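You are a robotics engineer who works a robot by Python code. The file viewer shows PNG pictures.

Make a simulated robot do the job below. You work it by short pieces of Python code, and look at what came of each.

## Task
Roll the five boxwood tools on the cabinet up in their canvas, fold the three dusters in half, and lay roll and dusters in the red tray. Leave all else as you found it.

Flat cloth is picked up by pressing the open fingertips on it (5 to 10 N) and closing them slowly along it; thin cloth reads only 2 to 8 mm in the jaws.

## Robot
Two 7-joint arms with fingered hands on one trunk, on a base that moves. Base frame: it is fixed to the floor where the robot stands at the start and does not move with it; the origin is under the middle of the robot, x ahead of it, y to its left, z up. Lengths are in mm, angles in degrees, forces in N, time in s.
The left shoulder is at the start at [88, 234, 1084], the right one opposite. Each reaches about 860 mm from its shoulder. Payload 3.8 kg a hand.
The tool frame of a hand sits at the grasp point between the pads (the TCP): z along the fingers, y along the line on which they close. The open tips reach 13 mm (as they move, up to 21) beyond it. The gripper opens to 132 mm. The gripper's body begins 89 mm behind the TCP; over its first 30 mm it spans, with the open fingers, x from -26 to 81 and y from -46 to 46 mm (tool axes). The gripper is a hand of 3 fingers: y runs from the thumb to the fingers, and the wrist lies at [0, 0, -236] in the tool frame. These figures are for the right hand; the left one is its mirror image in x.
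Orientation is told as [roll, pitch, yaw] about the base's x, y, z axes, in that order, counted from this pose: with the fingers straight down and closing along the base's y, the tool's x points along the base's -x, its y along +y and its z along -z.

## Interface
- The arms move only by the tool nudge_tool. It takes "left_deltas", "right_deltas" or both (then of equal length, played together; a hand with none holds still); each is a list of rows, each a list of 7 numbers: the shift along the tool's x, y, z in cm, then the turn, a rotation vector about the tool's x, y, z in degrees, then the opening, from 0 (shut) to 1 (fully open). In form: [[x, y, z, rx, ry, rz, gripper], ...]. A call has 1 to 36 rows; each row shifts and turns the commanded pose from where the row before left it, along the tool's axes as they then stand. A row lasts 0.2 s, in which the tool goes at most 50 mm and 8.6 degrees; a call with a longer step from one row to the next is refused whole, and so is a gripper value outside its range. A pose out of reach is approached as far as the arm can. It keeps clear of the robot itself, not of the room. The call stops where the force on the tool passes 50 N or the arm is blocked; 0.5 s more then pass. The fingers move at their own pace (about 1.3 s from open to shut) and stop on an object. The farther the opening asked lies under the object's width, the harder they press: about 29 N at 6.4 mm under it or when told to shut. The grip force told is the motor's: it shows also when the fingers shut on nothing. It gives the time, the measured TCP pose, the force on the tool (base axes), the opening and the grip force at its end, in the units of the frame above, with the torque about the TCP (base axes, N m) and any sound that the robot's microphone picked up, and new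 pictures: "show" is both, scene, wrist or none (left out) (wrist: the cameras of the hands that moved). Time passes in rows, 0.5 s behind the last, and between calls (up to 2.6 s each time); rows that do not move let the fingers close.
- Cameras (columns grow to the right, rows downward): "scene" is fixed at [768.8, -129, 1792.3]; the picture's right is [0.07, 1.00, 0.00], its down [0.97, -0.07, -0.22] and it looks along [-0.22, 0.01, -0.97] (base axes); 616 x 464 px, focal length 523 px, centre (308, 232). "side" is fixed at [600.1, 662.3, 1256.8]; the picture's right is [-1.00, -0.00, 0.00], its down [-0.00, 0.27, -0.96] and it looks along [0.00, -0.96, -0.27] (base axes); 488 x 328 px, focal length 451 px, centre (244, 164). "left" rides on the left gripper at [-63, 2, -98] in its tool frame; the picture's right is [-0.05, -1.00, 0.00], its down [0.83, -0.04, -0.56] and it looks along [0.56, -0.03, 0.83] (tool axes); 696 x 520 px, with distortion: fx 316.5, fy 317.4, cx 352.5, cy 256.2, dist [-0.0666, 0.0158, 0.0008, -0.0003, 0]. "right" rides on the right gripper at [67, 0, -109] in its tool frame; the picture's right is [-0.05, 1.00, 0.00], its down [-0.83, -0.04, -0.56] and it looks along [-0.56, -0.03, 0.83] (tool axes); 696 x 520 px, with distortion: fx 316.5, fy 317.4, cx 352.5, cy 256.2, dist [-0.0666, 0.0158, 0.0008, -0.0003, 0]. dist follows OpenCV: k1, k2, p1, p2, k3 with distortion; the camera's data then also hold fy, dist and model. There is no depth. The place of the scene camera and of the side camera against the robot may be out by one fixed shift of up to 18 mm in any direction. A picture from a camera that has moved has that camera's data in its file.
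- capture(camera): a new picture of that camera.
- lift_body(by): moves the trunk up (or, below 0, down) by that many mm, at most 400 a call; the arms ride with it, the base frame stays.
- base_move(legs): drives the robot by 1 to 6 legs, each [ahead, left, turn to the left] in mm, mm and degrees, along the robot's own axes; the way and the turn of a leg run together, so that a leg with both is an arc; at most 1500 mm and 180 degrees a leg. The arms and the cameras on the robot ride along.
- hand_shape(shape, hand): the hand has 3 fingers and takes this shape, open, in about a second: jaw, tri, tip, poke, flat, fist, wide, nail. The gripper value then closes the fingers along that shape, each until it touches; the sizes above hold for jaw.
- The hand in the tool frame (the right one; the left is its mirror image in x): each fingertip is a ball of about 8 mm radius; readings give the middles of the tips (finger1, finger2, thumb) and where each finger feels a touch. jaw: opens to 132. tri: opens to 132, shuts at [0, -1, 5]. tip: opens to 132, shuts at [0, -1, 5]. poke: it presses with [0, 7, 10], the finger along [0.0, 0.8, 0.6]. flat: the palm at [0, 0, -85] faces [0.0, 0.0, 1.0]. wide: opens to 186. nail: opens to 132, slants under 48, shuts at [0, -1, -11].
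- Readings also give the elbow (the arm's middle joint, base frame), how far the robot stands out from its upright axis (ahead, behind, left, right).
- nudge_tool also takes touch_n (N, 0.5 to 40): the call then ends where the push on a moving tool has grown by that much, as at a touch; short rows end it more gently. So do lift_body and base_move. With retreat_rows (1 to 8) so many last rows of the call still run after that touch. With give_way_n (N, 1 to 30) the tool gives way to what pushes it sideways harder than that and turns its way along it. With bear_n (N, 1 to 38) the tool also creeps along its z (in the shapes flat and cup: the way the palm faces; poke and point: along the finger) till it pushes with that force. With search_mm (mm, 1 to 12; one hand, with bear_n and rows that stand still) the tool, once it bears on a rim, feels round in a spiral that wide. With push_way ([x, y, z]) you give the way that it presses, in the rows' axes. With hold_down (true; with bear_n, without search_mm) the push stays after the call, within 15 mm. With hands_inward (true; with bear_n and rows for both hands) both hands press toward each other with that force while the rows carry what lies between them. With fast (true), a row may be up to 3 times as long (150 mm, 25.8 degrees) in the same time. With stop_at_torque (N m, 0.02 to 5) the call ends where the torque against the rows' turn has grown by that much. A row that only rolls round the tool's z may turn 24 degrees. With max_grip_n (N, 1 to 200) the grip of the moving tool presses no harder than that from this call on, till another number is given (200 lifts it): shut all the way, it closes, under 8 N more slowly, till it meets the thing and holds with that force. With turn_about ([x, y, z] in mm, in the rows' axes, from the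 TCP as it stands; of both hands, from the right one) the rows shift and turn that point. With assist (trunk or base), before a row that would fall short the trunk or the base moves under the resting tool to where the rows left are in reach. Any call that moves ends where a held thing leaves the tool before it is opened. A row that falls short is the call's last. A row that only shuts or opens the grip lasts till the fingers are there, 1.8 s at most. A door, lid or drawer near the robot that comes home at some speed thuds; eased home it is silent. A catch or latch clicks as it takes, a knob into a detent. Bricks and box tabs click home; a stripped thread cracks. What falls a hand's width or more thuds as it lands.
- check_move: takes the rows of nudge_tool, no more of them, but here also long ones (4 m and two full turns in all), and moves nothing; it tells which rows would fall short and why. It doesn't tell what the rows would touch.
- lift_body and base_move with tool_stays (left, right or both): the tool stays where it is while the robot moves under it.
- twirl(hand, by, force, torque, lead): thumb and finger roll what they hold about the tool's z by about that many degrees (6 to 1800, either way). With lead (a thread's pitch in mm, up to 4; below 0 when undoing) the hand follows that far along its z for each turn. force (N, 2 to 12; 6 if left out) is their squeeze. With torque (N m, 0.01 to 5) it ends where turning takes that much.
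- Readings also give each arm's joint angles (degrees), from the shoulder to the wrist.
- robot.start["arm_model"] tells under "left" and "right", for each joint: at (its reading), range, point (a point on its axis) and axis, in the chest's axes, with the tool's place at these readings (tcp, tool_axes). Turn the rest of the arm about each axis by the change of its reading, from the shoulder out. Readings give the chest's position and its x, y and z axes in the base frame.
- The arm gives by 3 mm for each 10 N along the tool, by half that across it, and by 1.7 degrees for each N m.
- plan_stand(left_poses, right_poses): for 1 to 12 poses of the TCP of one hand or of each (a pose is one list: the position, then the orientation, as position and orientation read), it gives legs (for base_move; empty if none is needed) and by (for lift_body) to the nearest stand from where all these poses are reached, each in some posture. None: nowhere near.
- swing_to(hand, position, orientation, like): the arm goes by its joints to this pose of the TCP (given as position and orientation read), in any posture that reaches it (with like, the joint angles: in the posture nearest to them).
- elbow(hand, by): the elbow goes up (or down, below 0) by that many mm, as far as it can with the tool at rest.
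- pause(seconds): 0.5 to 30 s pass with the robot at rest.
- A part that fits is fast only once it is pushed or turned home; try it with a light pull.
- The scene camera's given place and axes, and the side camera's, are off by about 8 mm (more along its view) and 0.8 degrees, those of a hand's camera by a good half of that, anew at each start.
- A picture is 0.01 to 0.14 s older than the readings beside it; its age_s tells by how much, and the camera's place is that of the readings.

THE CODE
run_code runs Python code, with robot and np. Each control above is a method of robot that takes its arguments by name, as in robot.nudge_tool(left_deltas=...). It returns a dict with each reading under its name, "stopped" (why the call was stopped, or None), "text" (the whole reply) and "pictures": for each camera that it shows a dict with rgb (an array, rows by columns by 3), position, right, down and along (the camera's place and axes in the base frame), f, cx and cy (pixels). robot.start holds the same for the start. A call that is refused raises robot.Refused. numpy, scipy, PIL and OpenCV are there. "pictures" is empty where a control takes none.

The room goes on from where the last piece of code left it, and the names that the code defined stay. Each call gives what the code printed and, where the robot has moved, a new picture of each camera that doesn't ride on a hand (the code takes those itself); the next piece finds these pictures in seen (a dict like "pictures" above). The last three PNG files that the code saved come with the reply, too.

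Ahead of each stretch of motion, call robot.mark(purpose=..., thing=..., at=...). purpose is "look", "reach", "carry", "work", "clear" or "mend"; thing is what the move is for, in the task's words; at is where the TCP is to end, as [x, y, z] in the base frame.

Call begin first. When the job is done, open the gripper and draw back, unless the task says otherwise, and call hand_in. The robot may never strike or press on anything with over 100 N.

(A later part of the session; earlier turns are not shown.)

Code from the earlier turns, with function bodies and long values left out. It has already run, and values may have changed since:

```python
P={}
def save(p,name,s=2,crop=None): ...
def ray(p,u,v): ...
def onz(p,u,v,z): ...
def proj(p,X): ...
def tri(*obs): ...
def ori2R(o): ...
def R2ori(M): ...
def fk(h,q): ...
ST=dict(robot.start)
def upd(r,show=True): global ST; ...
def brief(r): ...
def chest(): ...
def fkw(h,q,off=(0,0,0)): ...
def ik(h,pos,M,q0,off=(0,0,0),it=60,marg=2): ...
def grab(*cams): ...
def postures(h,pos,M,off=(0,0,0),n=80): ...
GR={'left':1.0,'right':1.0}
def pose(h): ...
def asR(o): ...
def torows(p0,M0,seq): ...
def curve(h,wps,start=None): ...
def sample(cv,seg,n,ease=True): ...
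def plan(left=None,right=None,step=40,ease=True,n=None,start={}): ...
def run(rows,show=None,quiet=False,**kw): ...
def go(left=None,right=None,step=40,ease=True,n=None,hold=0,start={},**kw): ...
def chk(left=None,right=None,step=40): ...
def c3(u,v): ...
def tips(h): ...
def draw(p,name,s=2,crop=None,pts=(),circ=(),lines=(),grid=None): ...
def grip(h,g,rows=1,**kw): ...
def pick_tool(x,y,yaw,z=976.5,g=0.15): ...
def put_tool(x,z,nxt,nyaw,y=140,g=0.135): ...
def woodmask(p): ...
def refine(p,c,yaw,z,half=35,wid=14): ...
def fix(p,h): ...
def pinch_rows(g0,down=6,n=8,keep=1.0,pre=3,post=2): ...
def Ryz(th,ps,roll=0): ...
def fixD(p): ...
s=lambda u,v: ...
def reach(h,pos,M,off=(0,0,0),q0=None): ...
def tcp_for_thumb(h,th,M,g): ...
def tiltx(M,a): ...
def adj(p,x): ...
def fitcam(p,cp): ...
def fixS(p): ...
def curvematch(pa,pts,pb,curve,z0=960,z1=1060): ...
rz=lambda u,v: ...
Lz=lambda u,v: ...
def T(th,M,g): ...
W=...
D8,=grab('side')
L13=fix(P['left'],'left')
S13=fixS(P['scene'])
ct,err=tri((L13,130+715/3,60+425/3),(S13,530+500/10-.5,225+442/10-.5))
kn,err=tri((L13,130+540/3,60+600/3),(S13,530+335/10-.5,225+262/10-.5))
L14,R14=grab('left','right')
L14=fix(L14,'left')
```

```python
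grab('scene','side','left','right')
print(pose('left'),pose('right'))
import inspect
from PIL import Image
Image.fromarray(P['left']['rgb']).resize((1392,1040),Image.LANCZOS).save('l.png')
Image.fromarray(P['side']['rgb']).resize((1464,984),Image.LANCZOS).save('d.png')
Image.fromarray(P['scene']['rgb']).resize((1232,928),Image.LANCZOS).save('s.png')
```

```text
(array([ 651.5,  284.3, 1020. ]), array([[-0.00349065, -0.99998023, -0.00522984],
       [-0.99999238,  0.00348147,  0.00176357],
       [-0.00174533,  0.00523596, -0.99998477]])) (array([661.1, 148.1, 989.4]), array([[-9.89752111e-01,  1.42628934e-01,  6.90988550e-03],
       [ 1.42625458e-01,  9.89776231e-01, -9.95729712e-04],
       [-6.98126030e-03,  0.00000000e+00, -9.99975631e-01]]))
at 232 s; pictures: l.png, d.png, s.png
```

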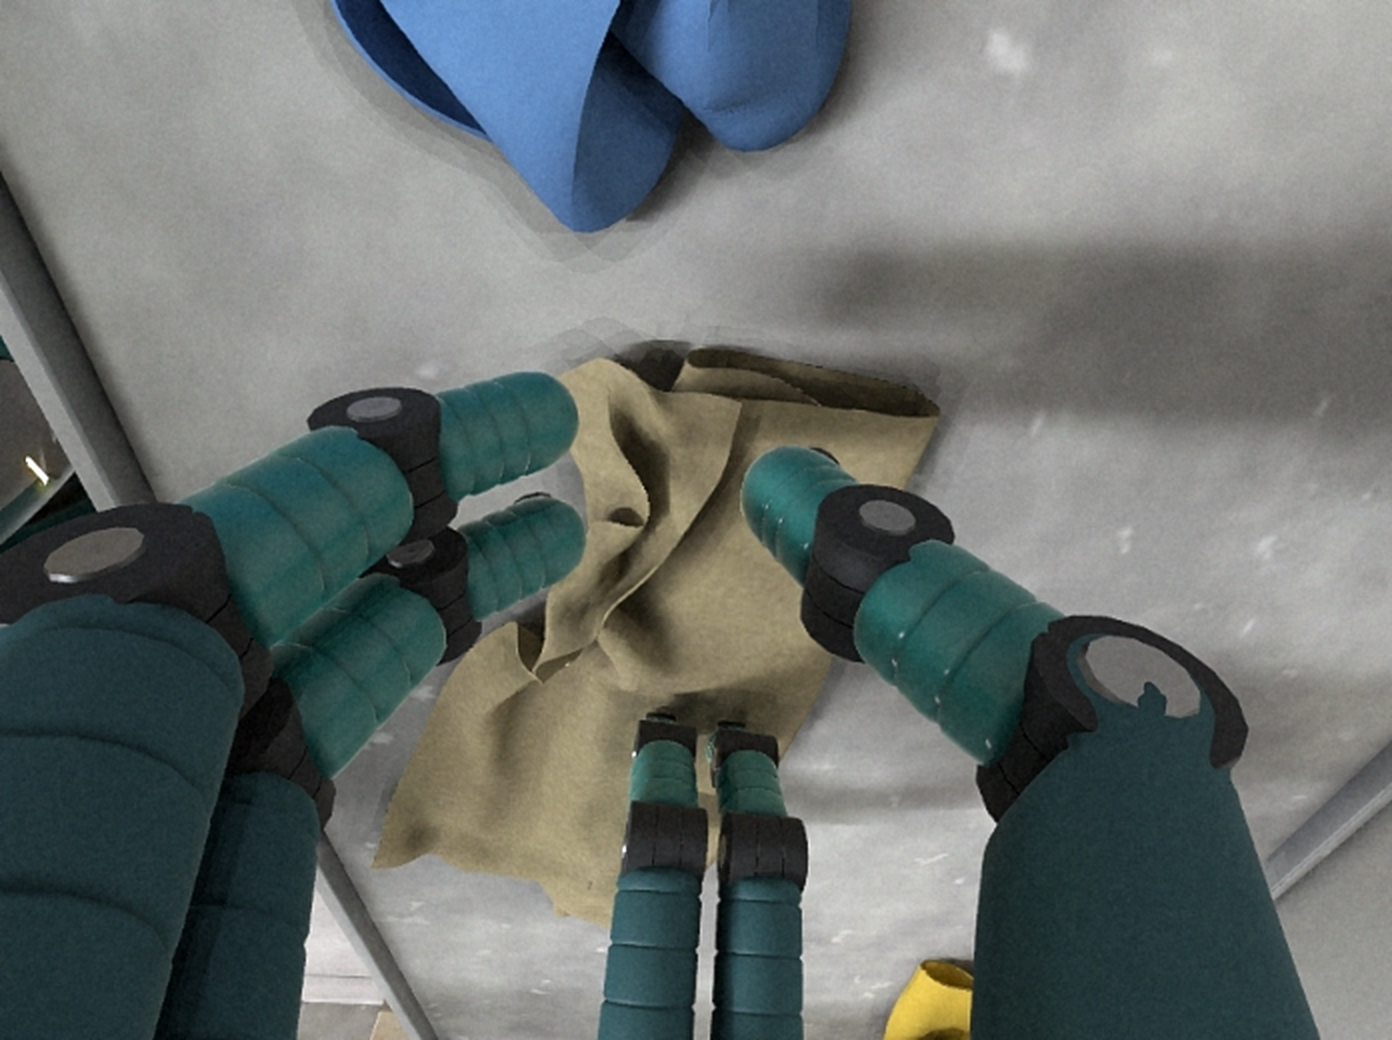

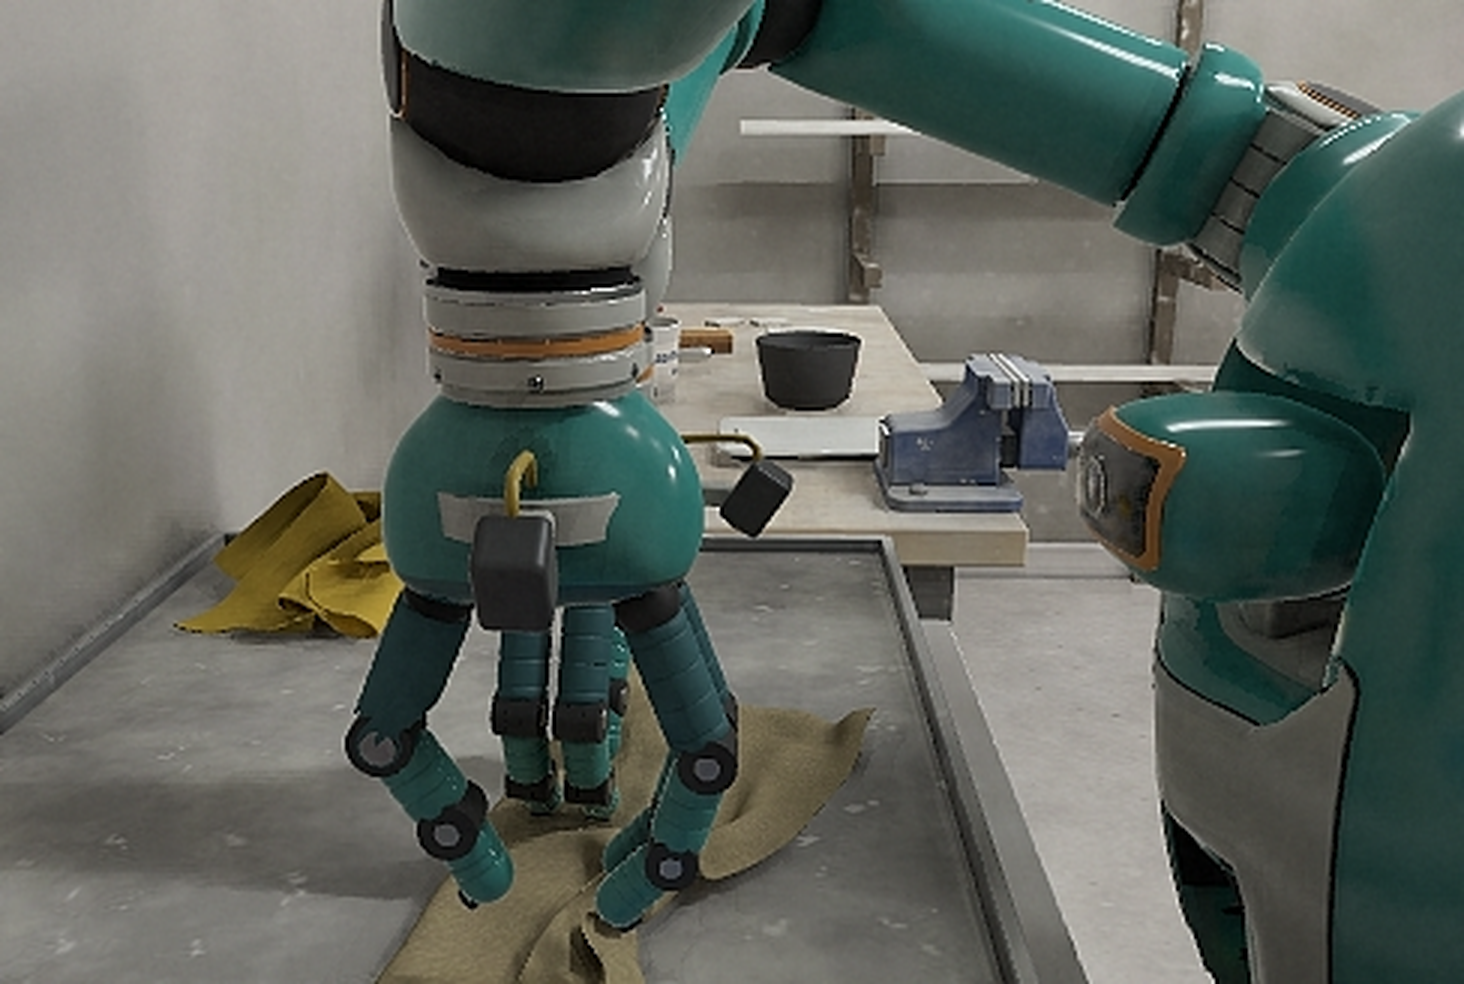

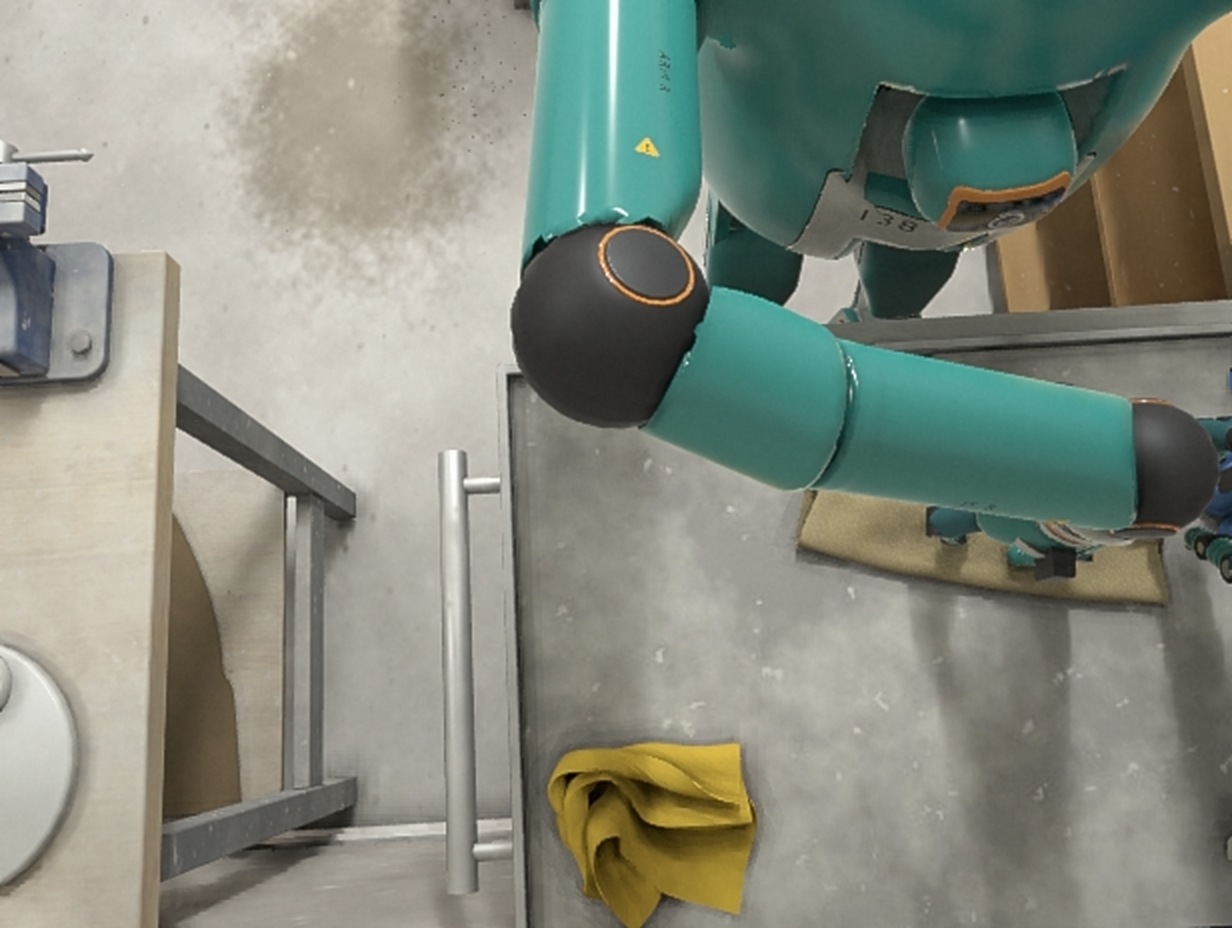

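```python
robot.mark(purpose='mend',thing='canvas corner turned back on the roll',at=[659,277,978])
r=go(left=[([659,277,992],[0,0,90],0.2),([659,277,978],[0,0,90],0.2)],step=12,touch_n=4)
r=run({'left':[[0,0,0,0,0,0,g] for g in (0.16,0.12,0.08,0.04,0,0)]},max_grip_n=10)
r=go(left=[([650,279,1000],[0,0,90],0)],step=10,show='wrist')
grab('side','right')
save(P['left'],'l.png',2);save(P['side'],'d.png',4,(60,200,340,328))
```

```text
t 234.4 stopped: None
  left [659.5, 276.4, 977.7] [-0.2, 0.0, 89.8] F [0.1, -0.2, 0.0] w 24.4 gf 0.2 q [115.8, 60.2, -103.2, 116.3, 105.8, -67.1, -107.5]
  right [661.3, 148.5, 989.7] [0.1, -0.4, -8.3] F [-0.4, -0.6, 7.6] w 29.0 gf 0.0 q [117.9, 36.7, -96.2, 101.0, 110.0, -70.0, 0.5]
t 236.4 stopped: None
  left [659.3, 276.4, 978.5] [-0.2, 0.0, 89.9] F [-0.1, -0.1, 0.1] w 5.1 gf 10.0 q [115.9, 60.3, -103.2, 116.4, 105.8, -67.1, -107.5]
  right [661.4, 148.4, 989.2] [0.0, -0.5, -8.2] F [-0.4, -0.4, 8.4] w 31.3 gf 6.1 q [117.9, 36.6, -96.3, 101.0, 109.9, -70.0, 0.5]
t 237.8 stopped: None
  left [650.3, 279.4, 1000.2] [0.0, 0.0, 90.2] F [0.0, -0.1, 0.0] w 2.8 gf 10.1 q [117.8, 62.3, -101.6, 118.0, 108.1, -69.5, -107.2]
  right [661.5, 148.8, 988.2] [0.1, -0.4, -8.3] F [0.0, 0.8, 10.1] w 21.4 gf 1.3 q [117.7, 36.5, -96.3, 100.9, 109.7, -69.9, 0.5]
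at 238 s; pictures: scene, side, l.png, d.png
```

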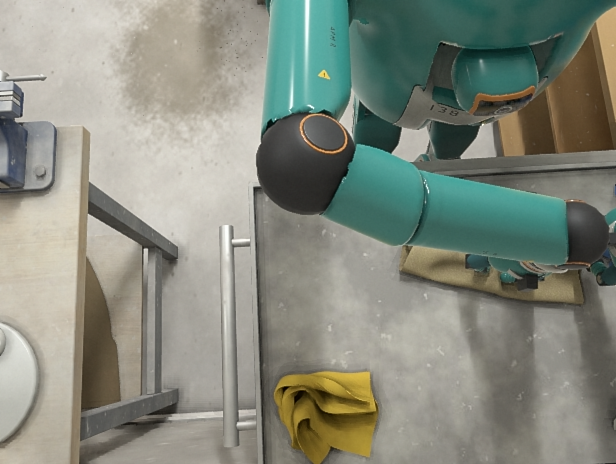

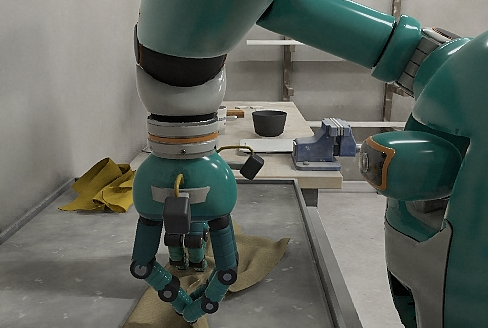

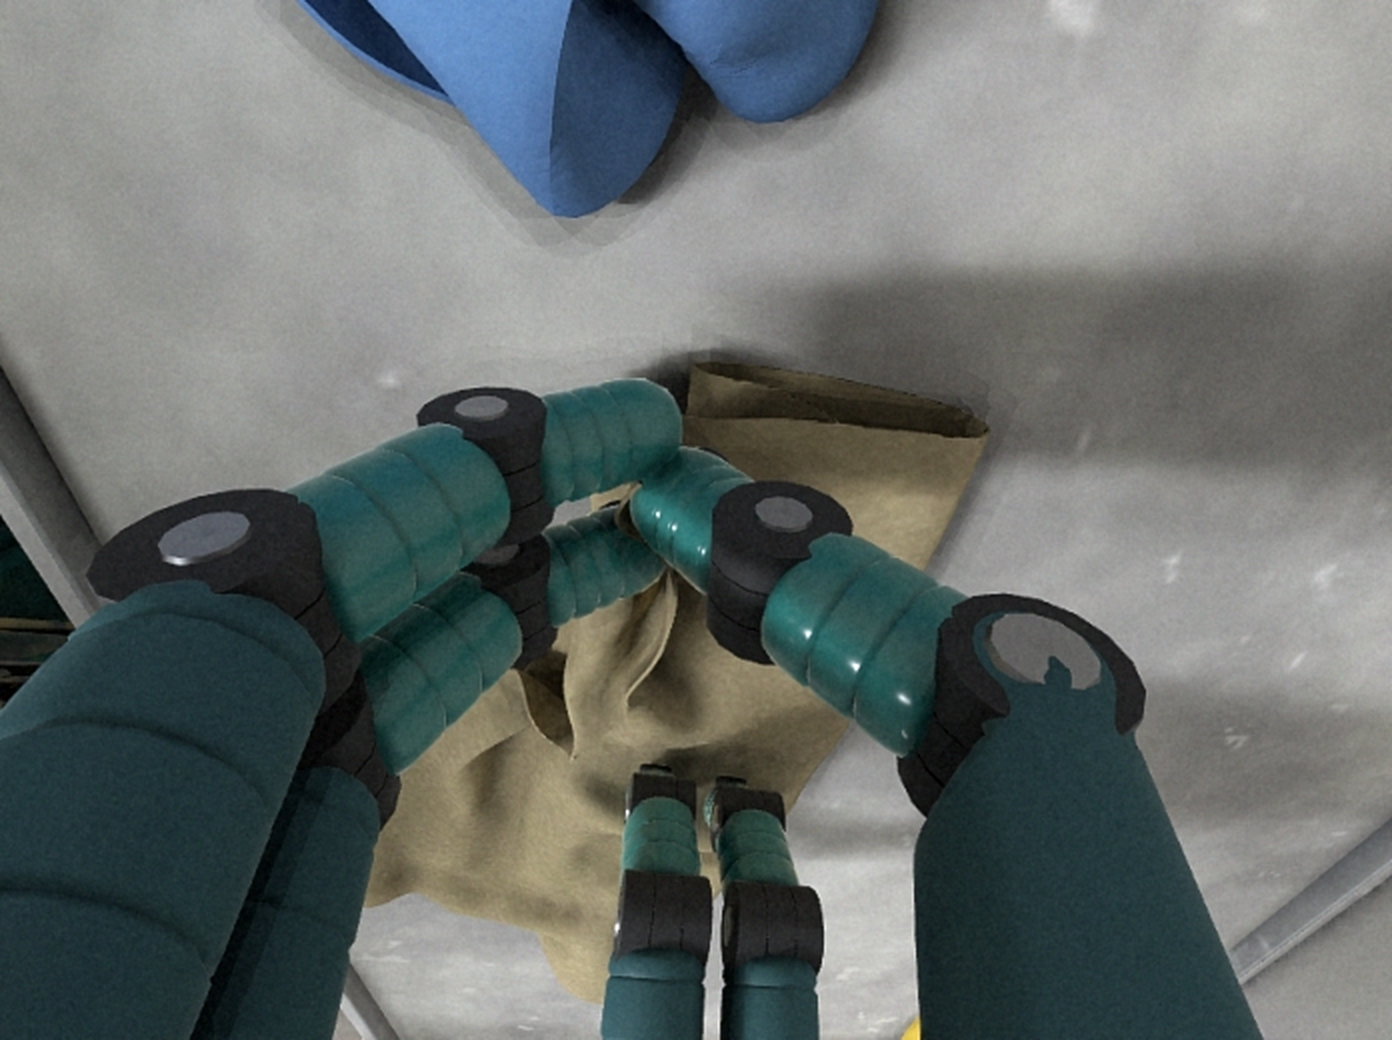

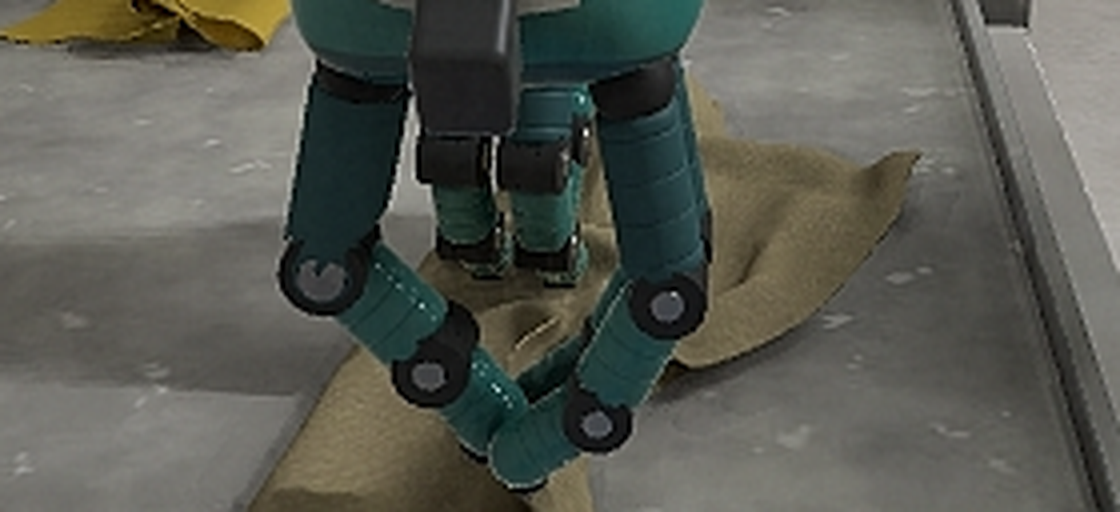

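```python
robot.mark(purpose='mend',thing='canvas corner turned back on the roll',at=[603,294,992])
r=go(left=[([628,289,1003],[0,0,90],0),([603,294,992],[0,0,90],0)],step=9,show='wrist')
grab('side','right')
save(P['left'],'l.png',2);save(P['side'],'d.png',4,(60,200,340,328));save(P['right'],'r.png',2)
```

```text
t 240.0 stopped: None
  left [602.8, 293.9, 992.1] [0.0, 0.1, 90.2] F [0.1, 0.0, 0.0] w 2.8 gf 10.1 q [119.0, 67.3, -103.0, 129.2, 105.2, -67.4, -101.0]
  right [661.3, 148.7, 988.6] [0.0, -0.4, -8.3] F [0.0, 0.6, 7.8] w 20.7 gf 0.2 q [117.9, 36.6, -96.2, 101.0, 109.8, -70.1, 0.6]
at 240 s; pictures: scene, side, l.png, d.png, r.png
```

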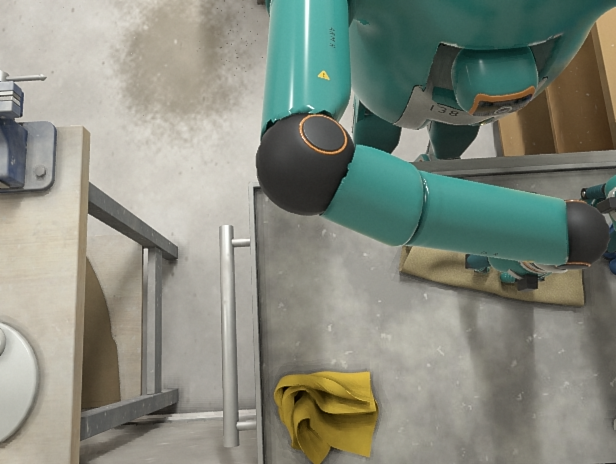

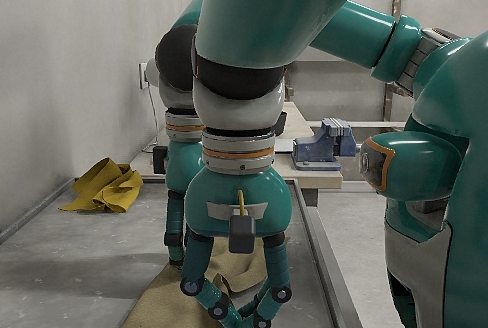

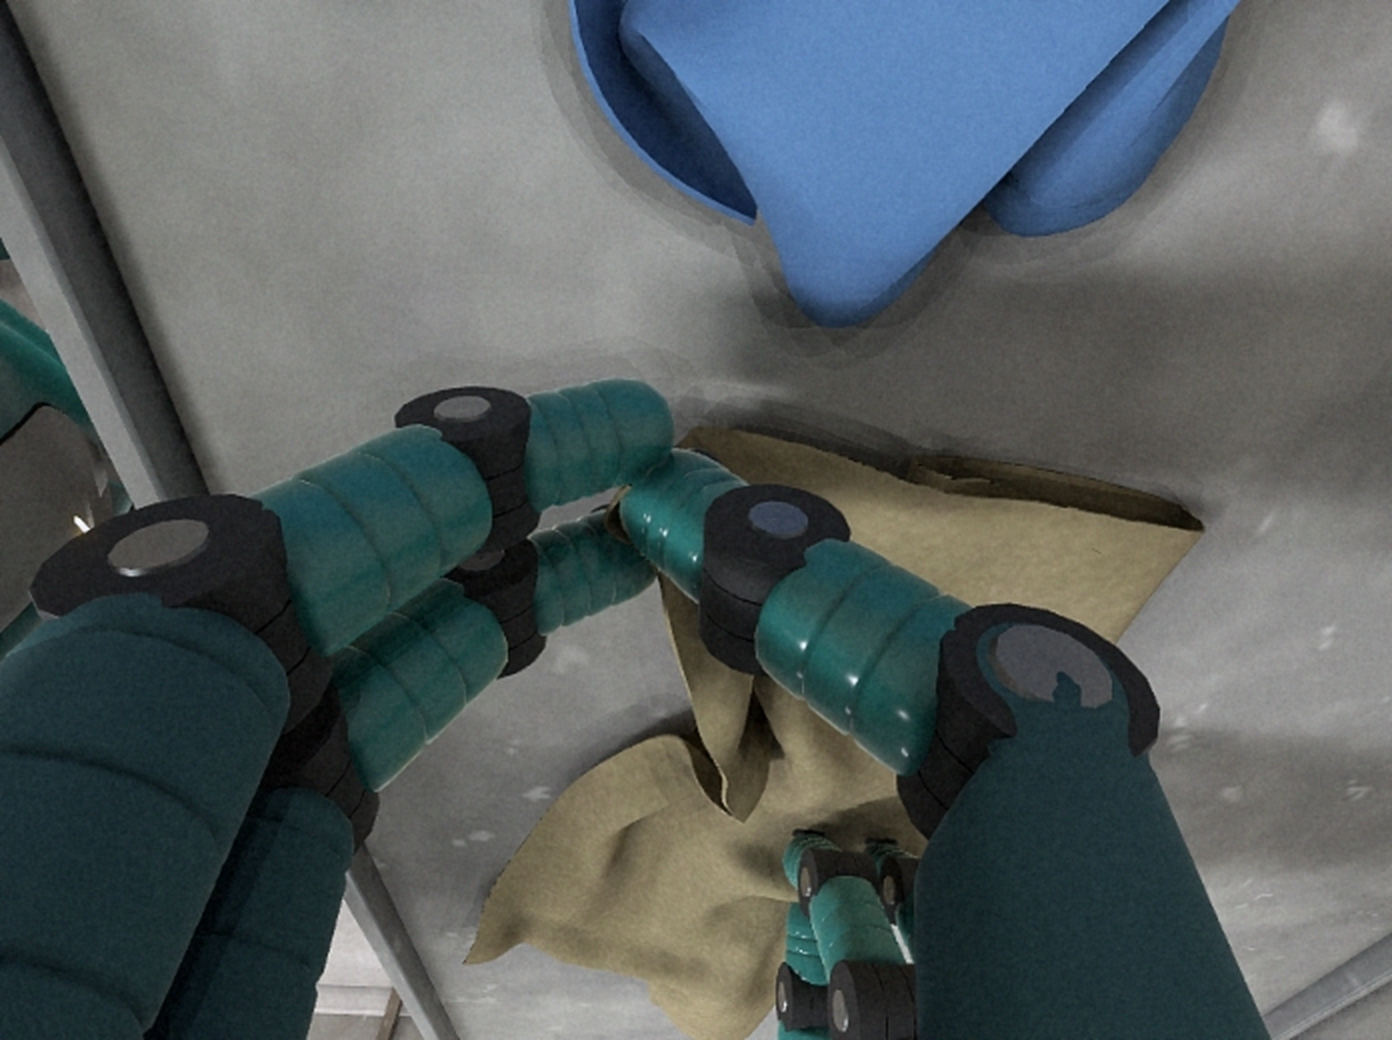

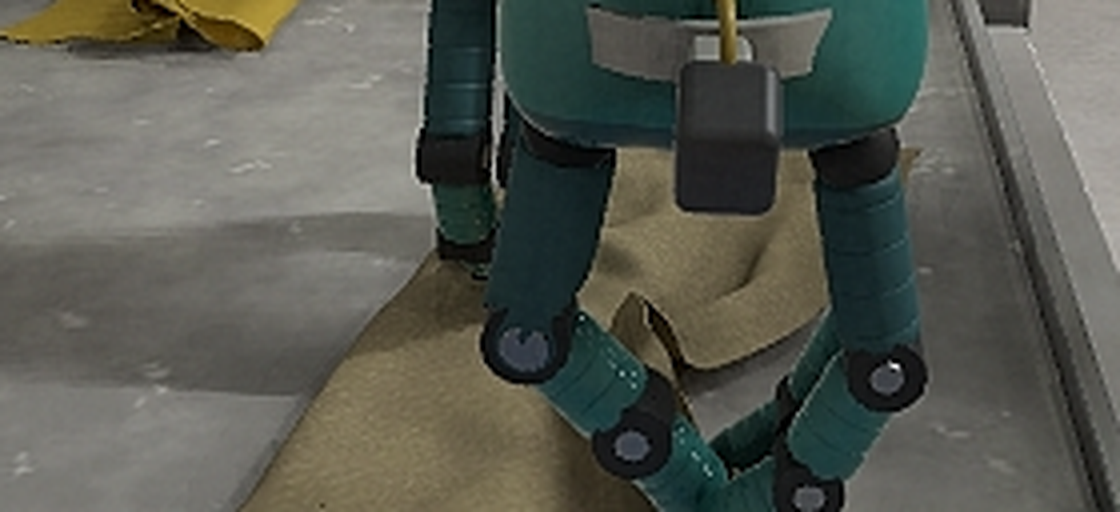

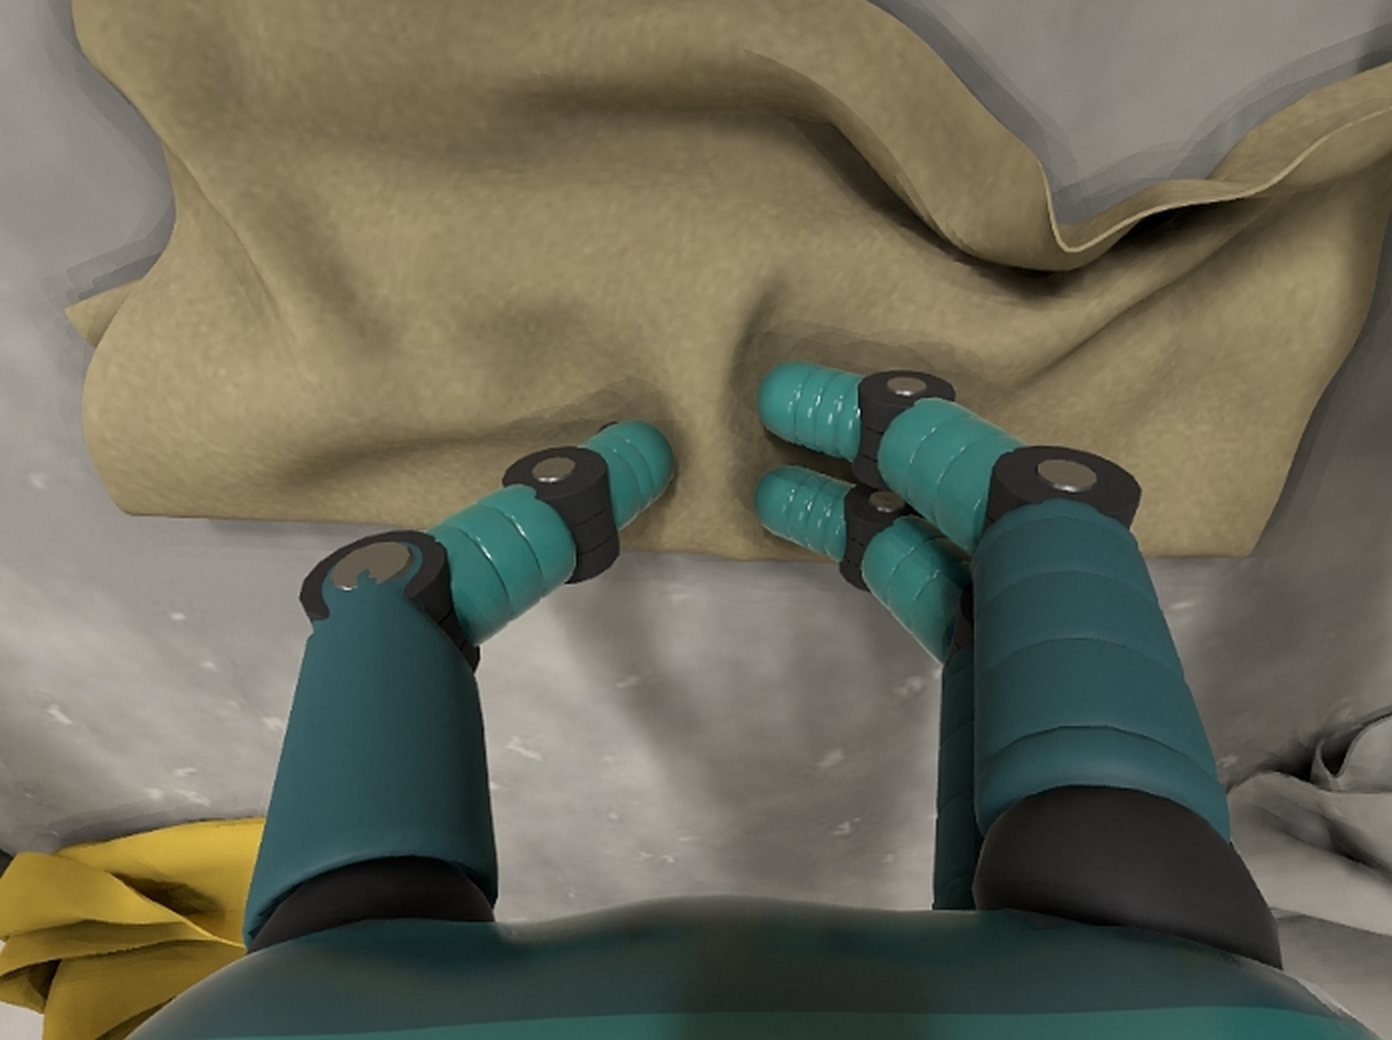

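```python
robot.mark(purpose='mend',thing='canvas tail',at=[583,309,984])
r=go(left=[([583,309,984],[0,0,90],0)],step=8,show='wrist')
grab('side','right')
save(P['left'],'l.png',2);save(P['side'],'d.png',4,(60,200,340,328));save(P['right'],'r.png',2)
```

```text
t 241.4 stopped: None
  left [583.0, 309.3, 983.8] [-0.1, 0.1, 89.7] F [0.3, -0.7, 0.0] w 2.8 gf 9.7 q [118.2, 70.9, -103.8, 134.2, 102.6, -66.7, -99.6]
  right [661.2, 148.9, 988.6] [0.0, -0.4, -8.2] F [-0.2, 0.5, 8.2] w 20.7 gf 0.8 q [117.9, 36.6, -96.2, 101.0, 109.8, -70.1, 0.6]
at 242 s; pictures: scene, side, l.png, d.png, r.png
```

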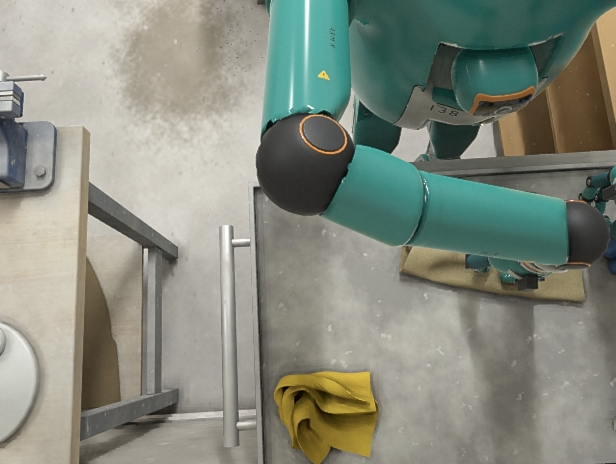

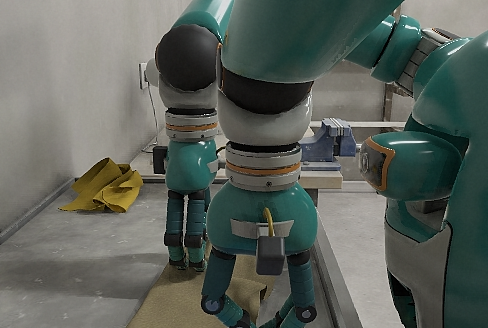

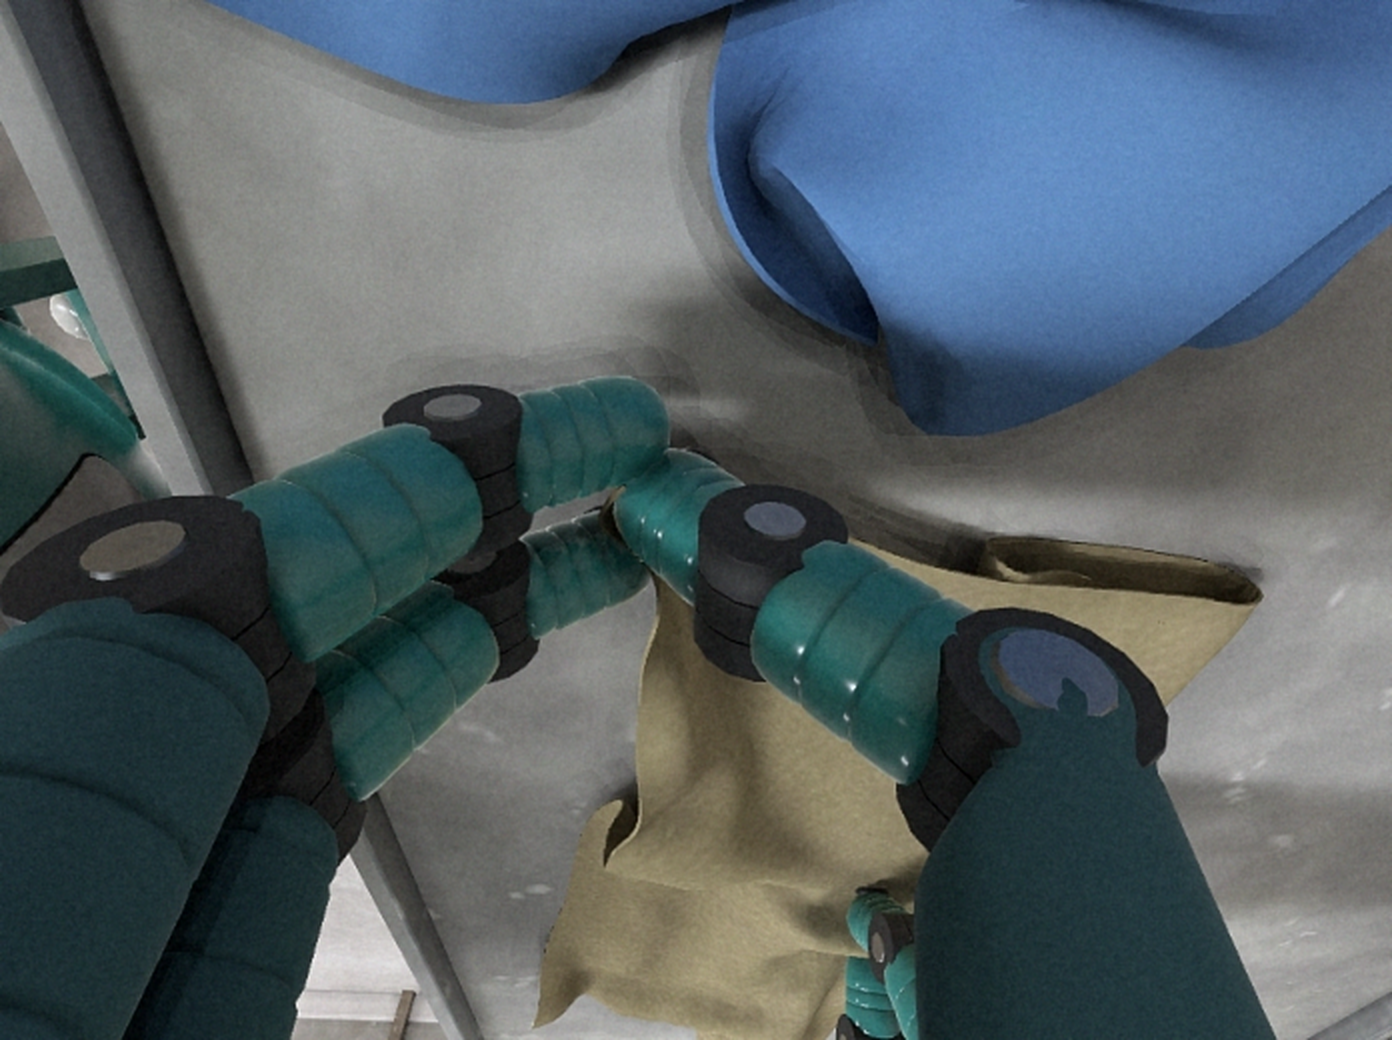

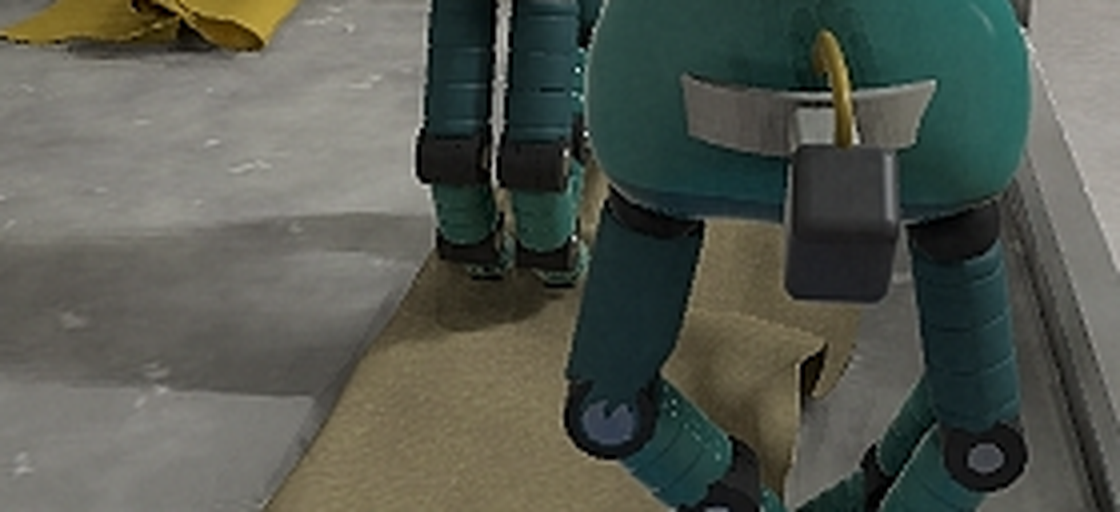

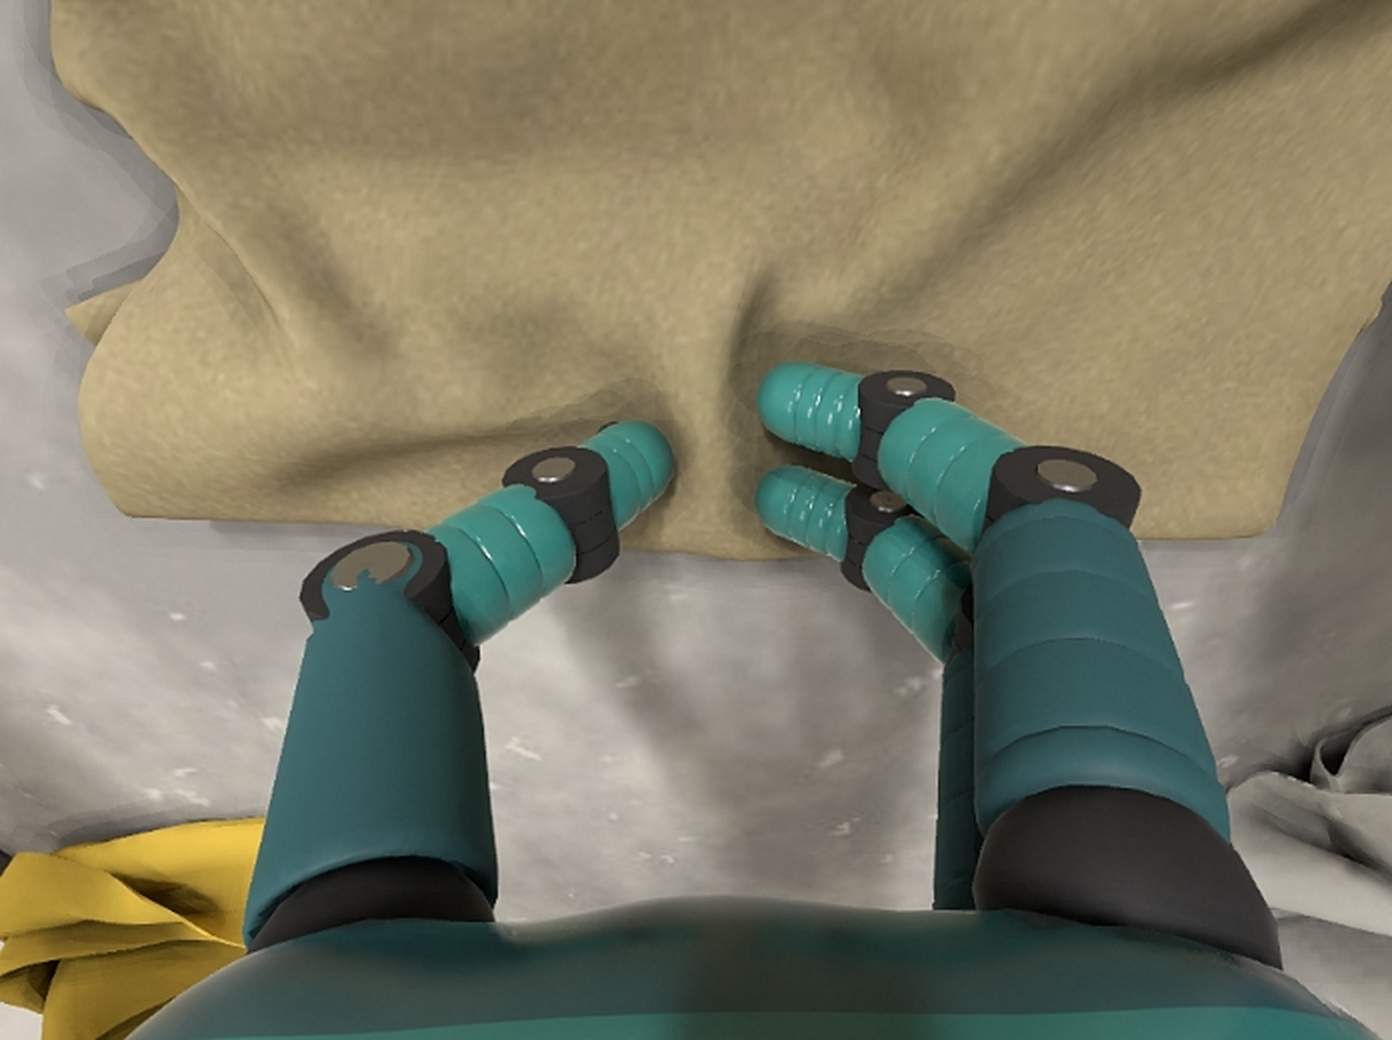

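```python
robot.mark(purpose='clear',thing='canvas corner',at=[578,312,1010])
r=run({'left':[[0,0,0,0,0,0,g] for g in (0.08,0.16,0.22,0.22)]},quiet=True)
r=go(left=[([574,314,1012],[0,0,90],0.22)],step=12,show='wrist')
save(P['left'],'l.png',2)
```

```text
t 244.8 stopped: None
  left [573.6, 314.0, 1011.6] [-0.1, 0.1, 89.8] F [0.3, -0.3, 0.2] w 29.7 gf 0.0 q [122.7, 73.9, -103.0, 135.7, 107.4, -69.1, -101.2]
  right [661.3, 148.9, 988.6] [0.0, -0.4, -8.2] F [-0.1, 0.1, 10.2] w 20.7 gf 0.6 q [118.0, 36.7, -96.1, 101.1, 109.8, -70.2, 0.7]
at 245 s; pictures: scene, side, l.png
```

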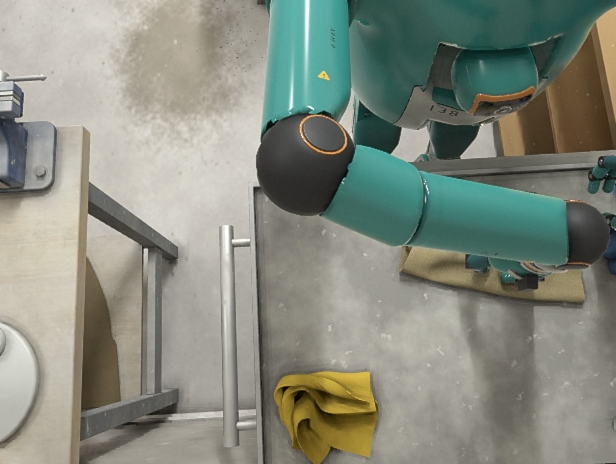

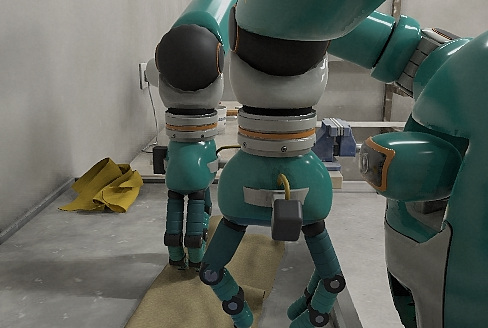

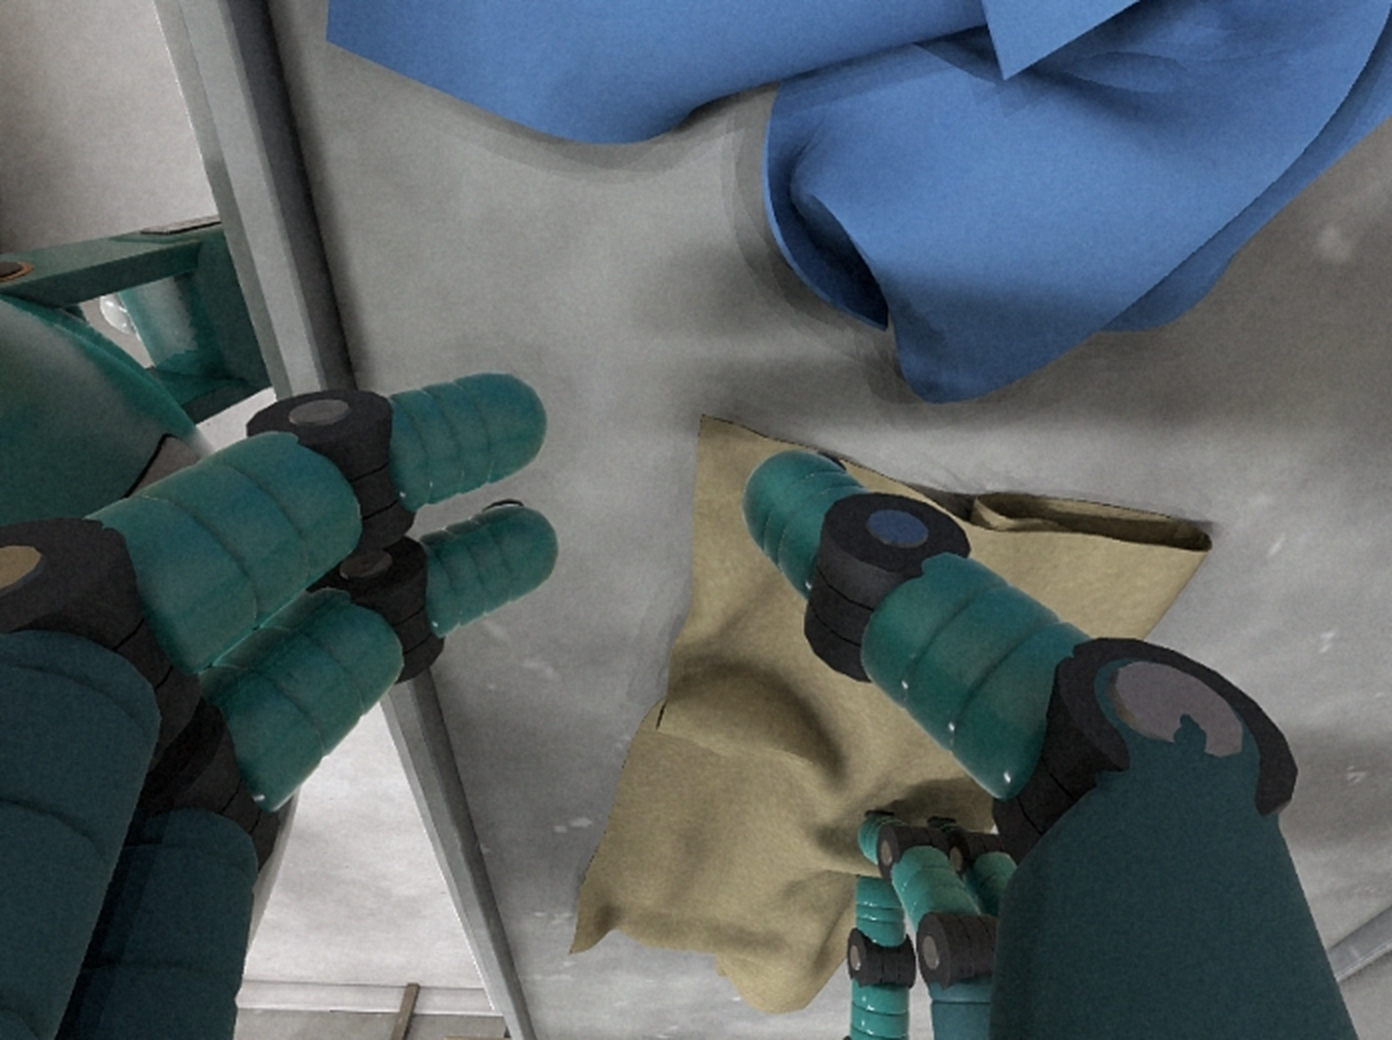

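```python
robot.mark(purpose='clear',thing='roll',at=[620,-130,1110])
r=go(left=[([580,305,1045],[0,0,88],0.3),([610,265,1075],[0,0,85],0.6),([645,205,1080],[0,0,82],0.9)],
     right=[([661,146,1035],[0,0,-8],0.28),([650,30,1095],[0,0,-4],0.35),([620,-130,1110],[0,0,0],0.42)],step=35)
r=robot.hand_shape(shape='jaw',hand='left');upd(r);GR['left']=1.0
grab('scene','side','left')
save(P['left'],'l.png',2);save(P['side'],'d.png',4,(60,180,340,328));draw(fixS(P['scene']),'s.png',4,(360,150,616,400),grid=(965,range(500,801,50),range(-50,401,50)))
```

```text
t 247.5 stopped: None
  left [645.9, 204.7, 1079.4] [0.3, -0.3, 82.1] F [0.1, -0.2, 0.0] w 118.7 gf 0.0 q [127.0, 52.8, -95.6, 109.2, 119.7, -76.9, -112.4]
  right [621.1, -131.6, 1107.5] [0.1, 0.1, 0.0] F [0.2, 0.0, 0.1] w 55.0 gf 0.0 q [121.6, 89.1, -92.0, 120.6, 116.7, -89.5, -35.7]
t 248.4 stopped: None
  left [645.8, 204.7, 1079.3] [0.3, -0.2, 82.1] F [0.1, -0.3, 0.3] w 131.3 gf 0.1 q [127.0, 52.9, -95.6, 109.3, 119.6, -76.9, -112.4]
  right [621.1, -131.7, 1107.4] [0.0, 0.1, 0.0] F [0.1, -0.1, 0.1] w 55.0 gf 0.1 q [121.6, 89.0, -92.0, 120.6, 116.7, -89.5, -35.6]
at 248 s; pictures: scene, side, l.png, d.png, s.png
```

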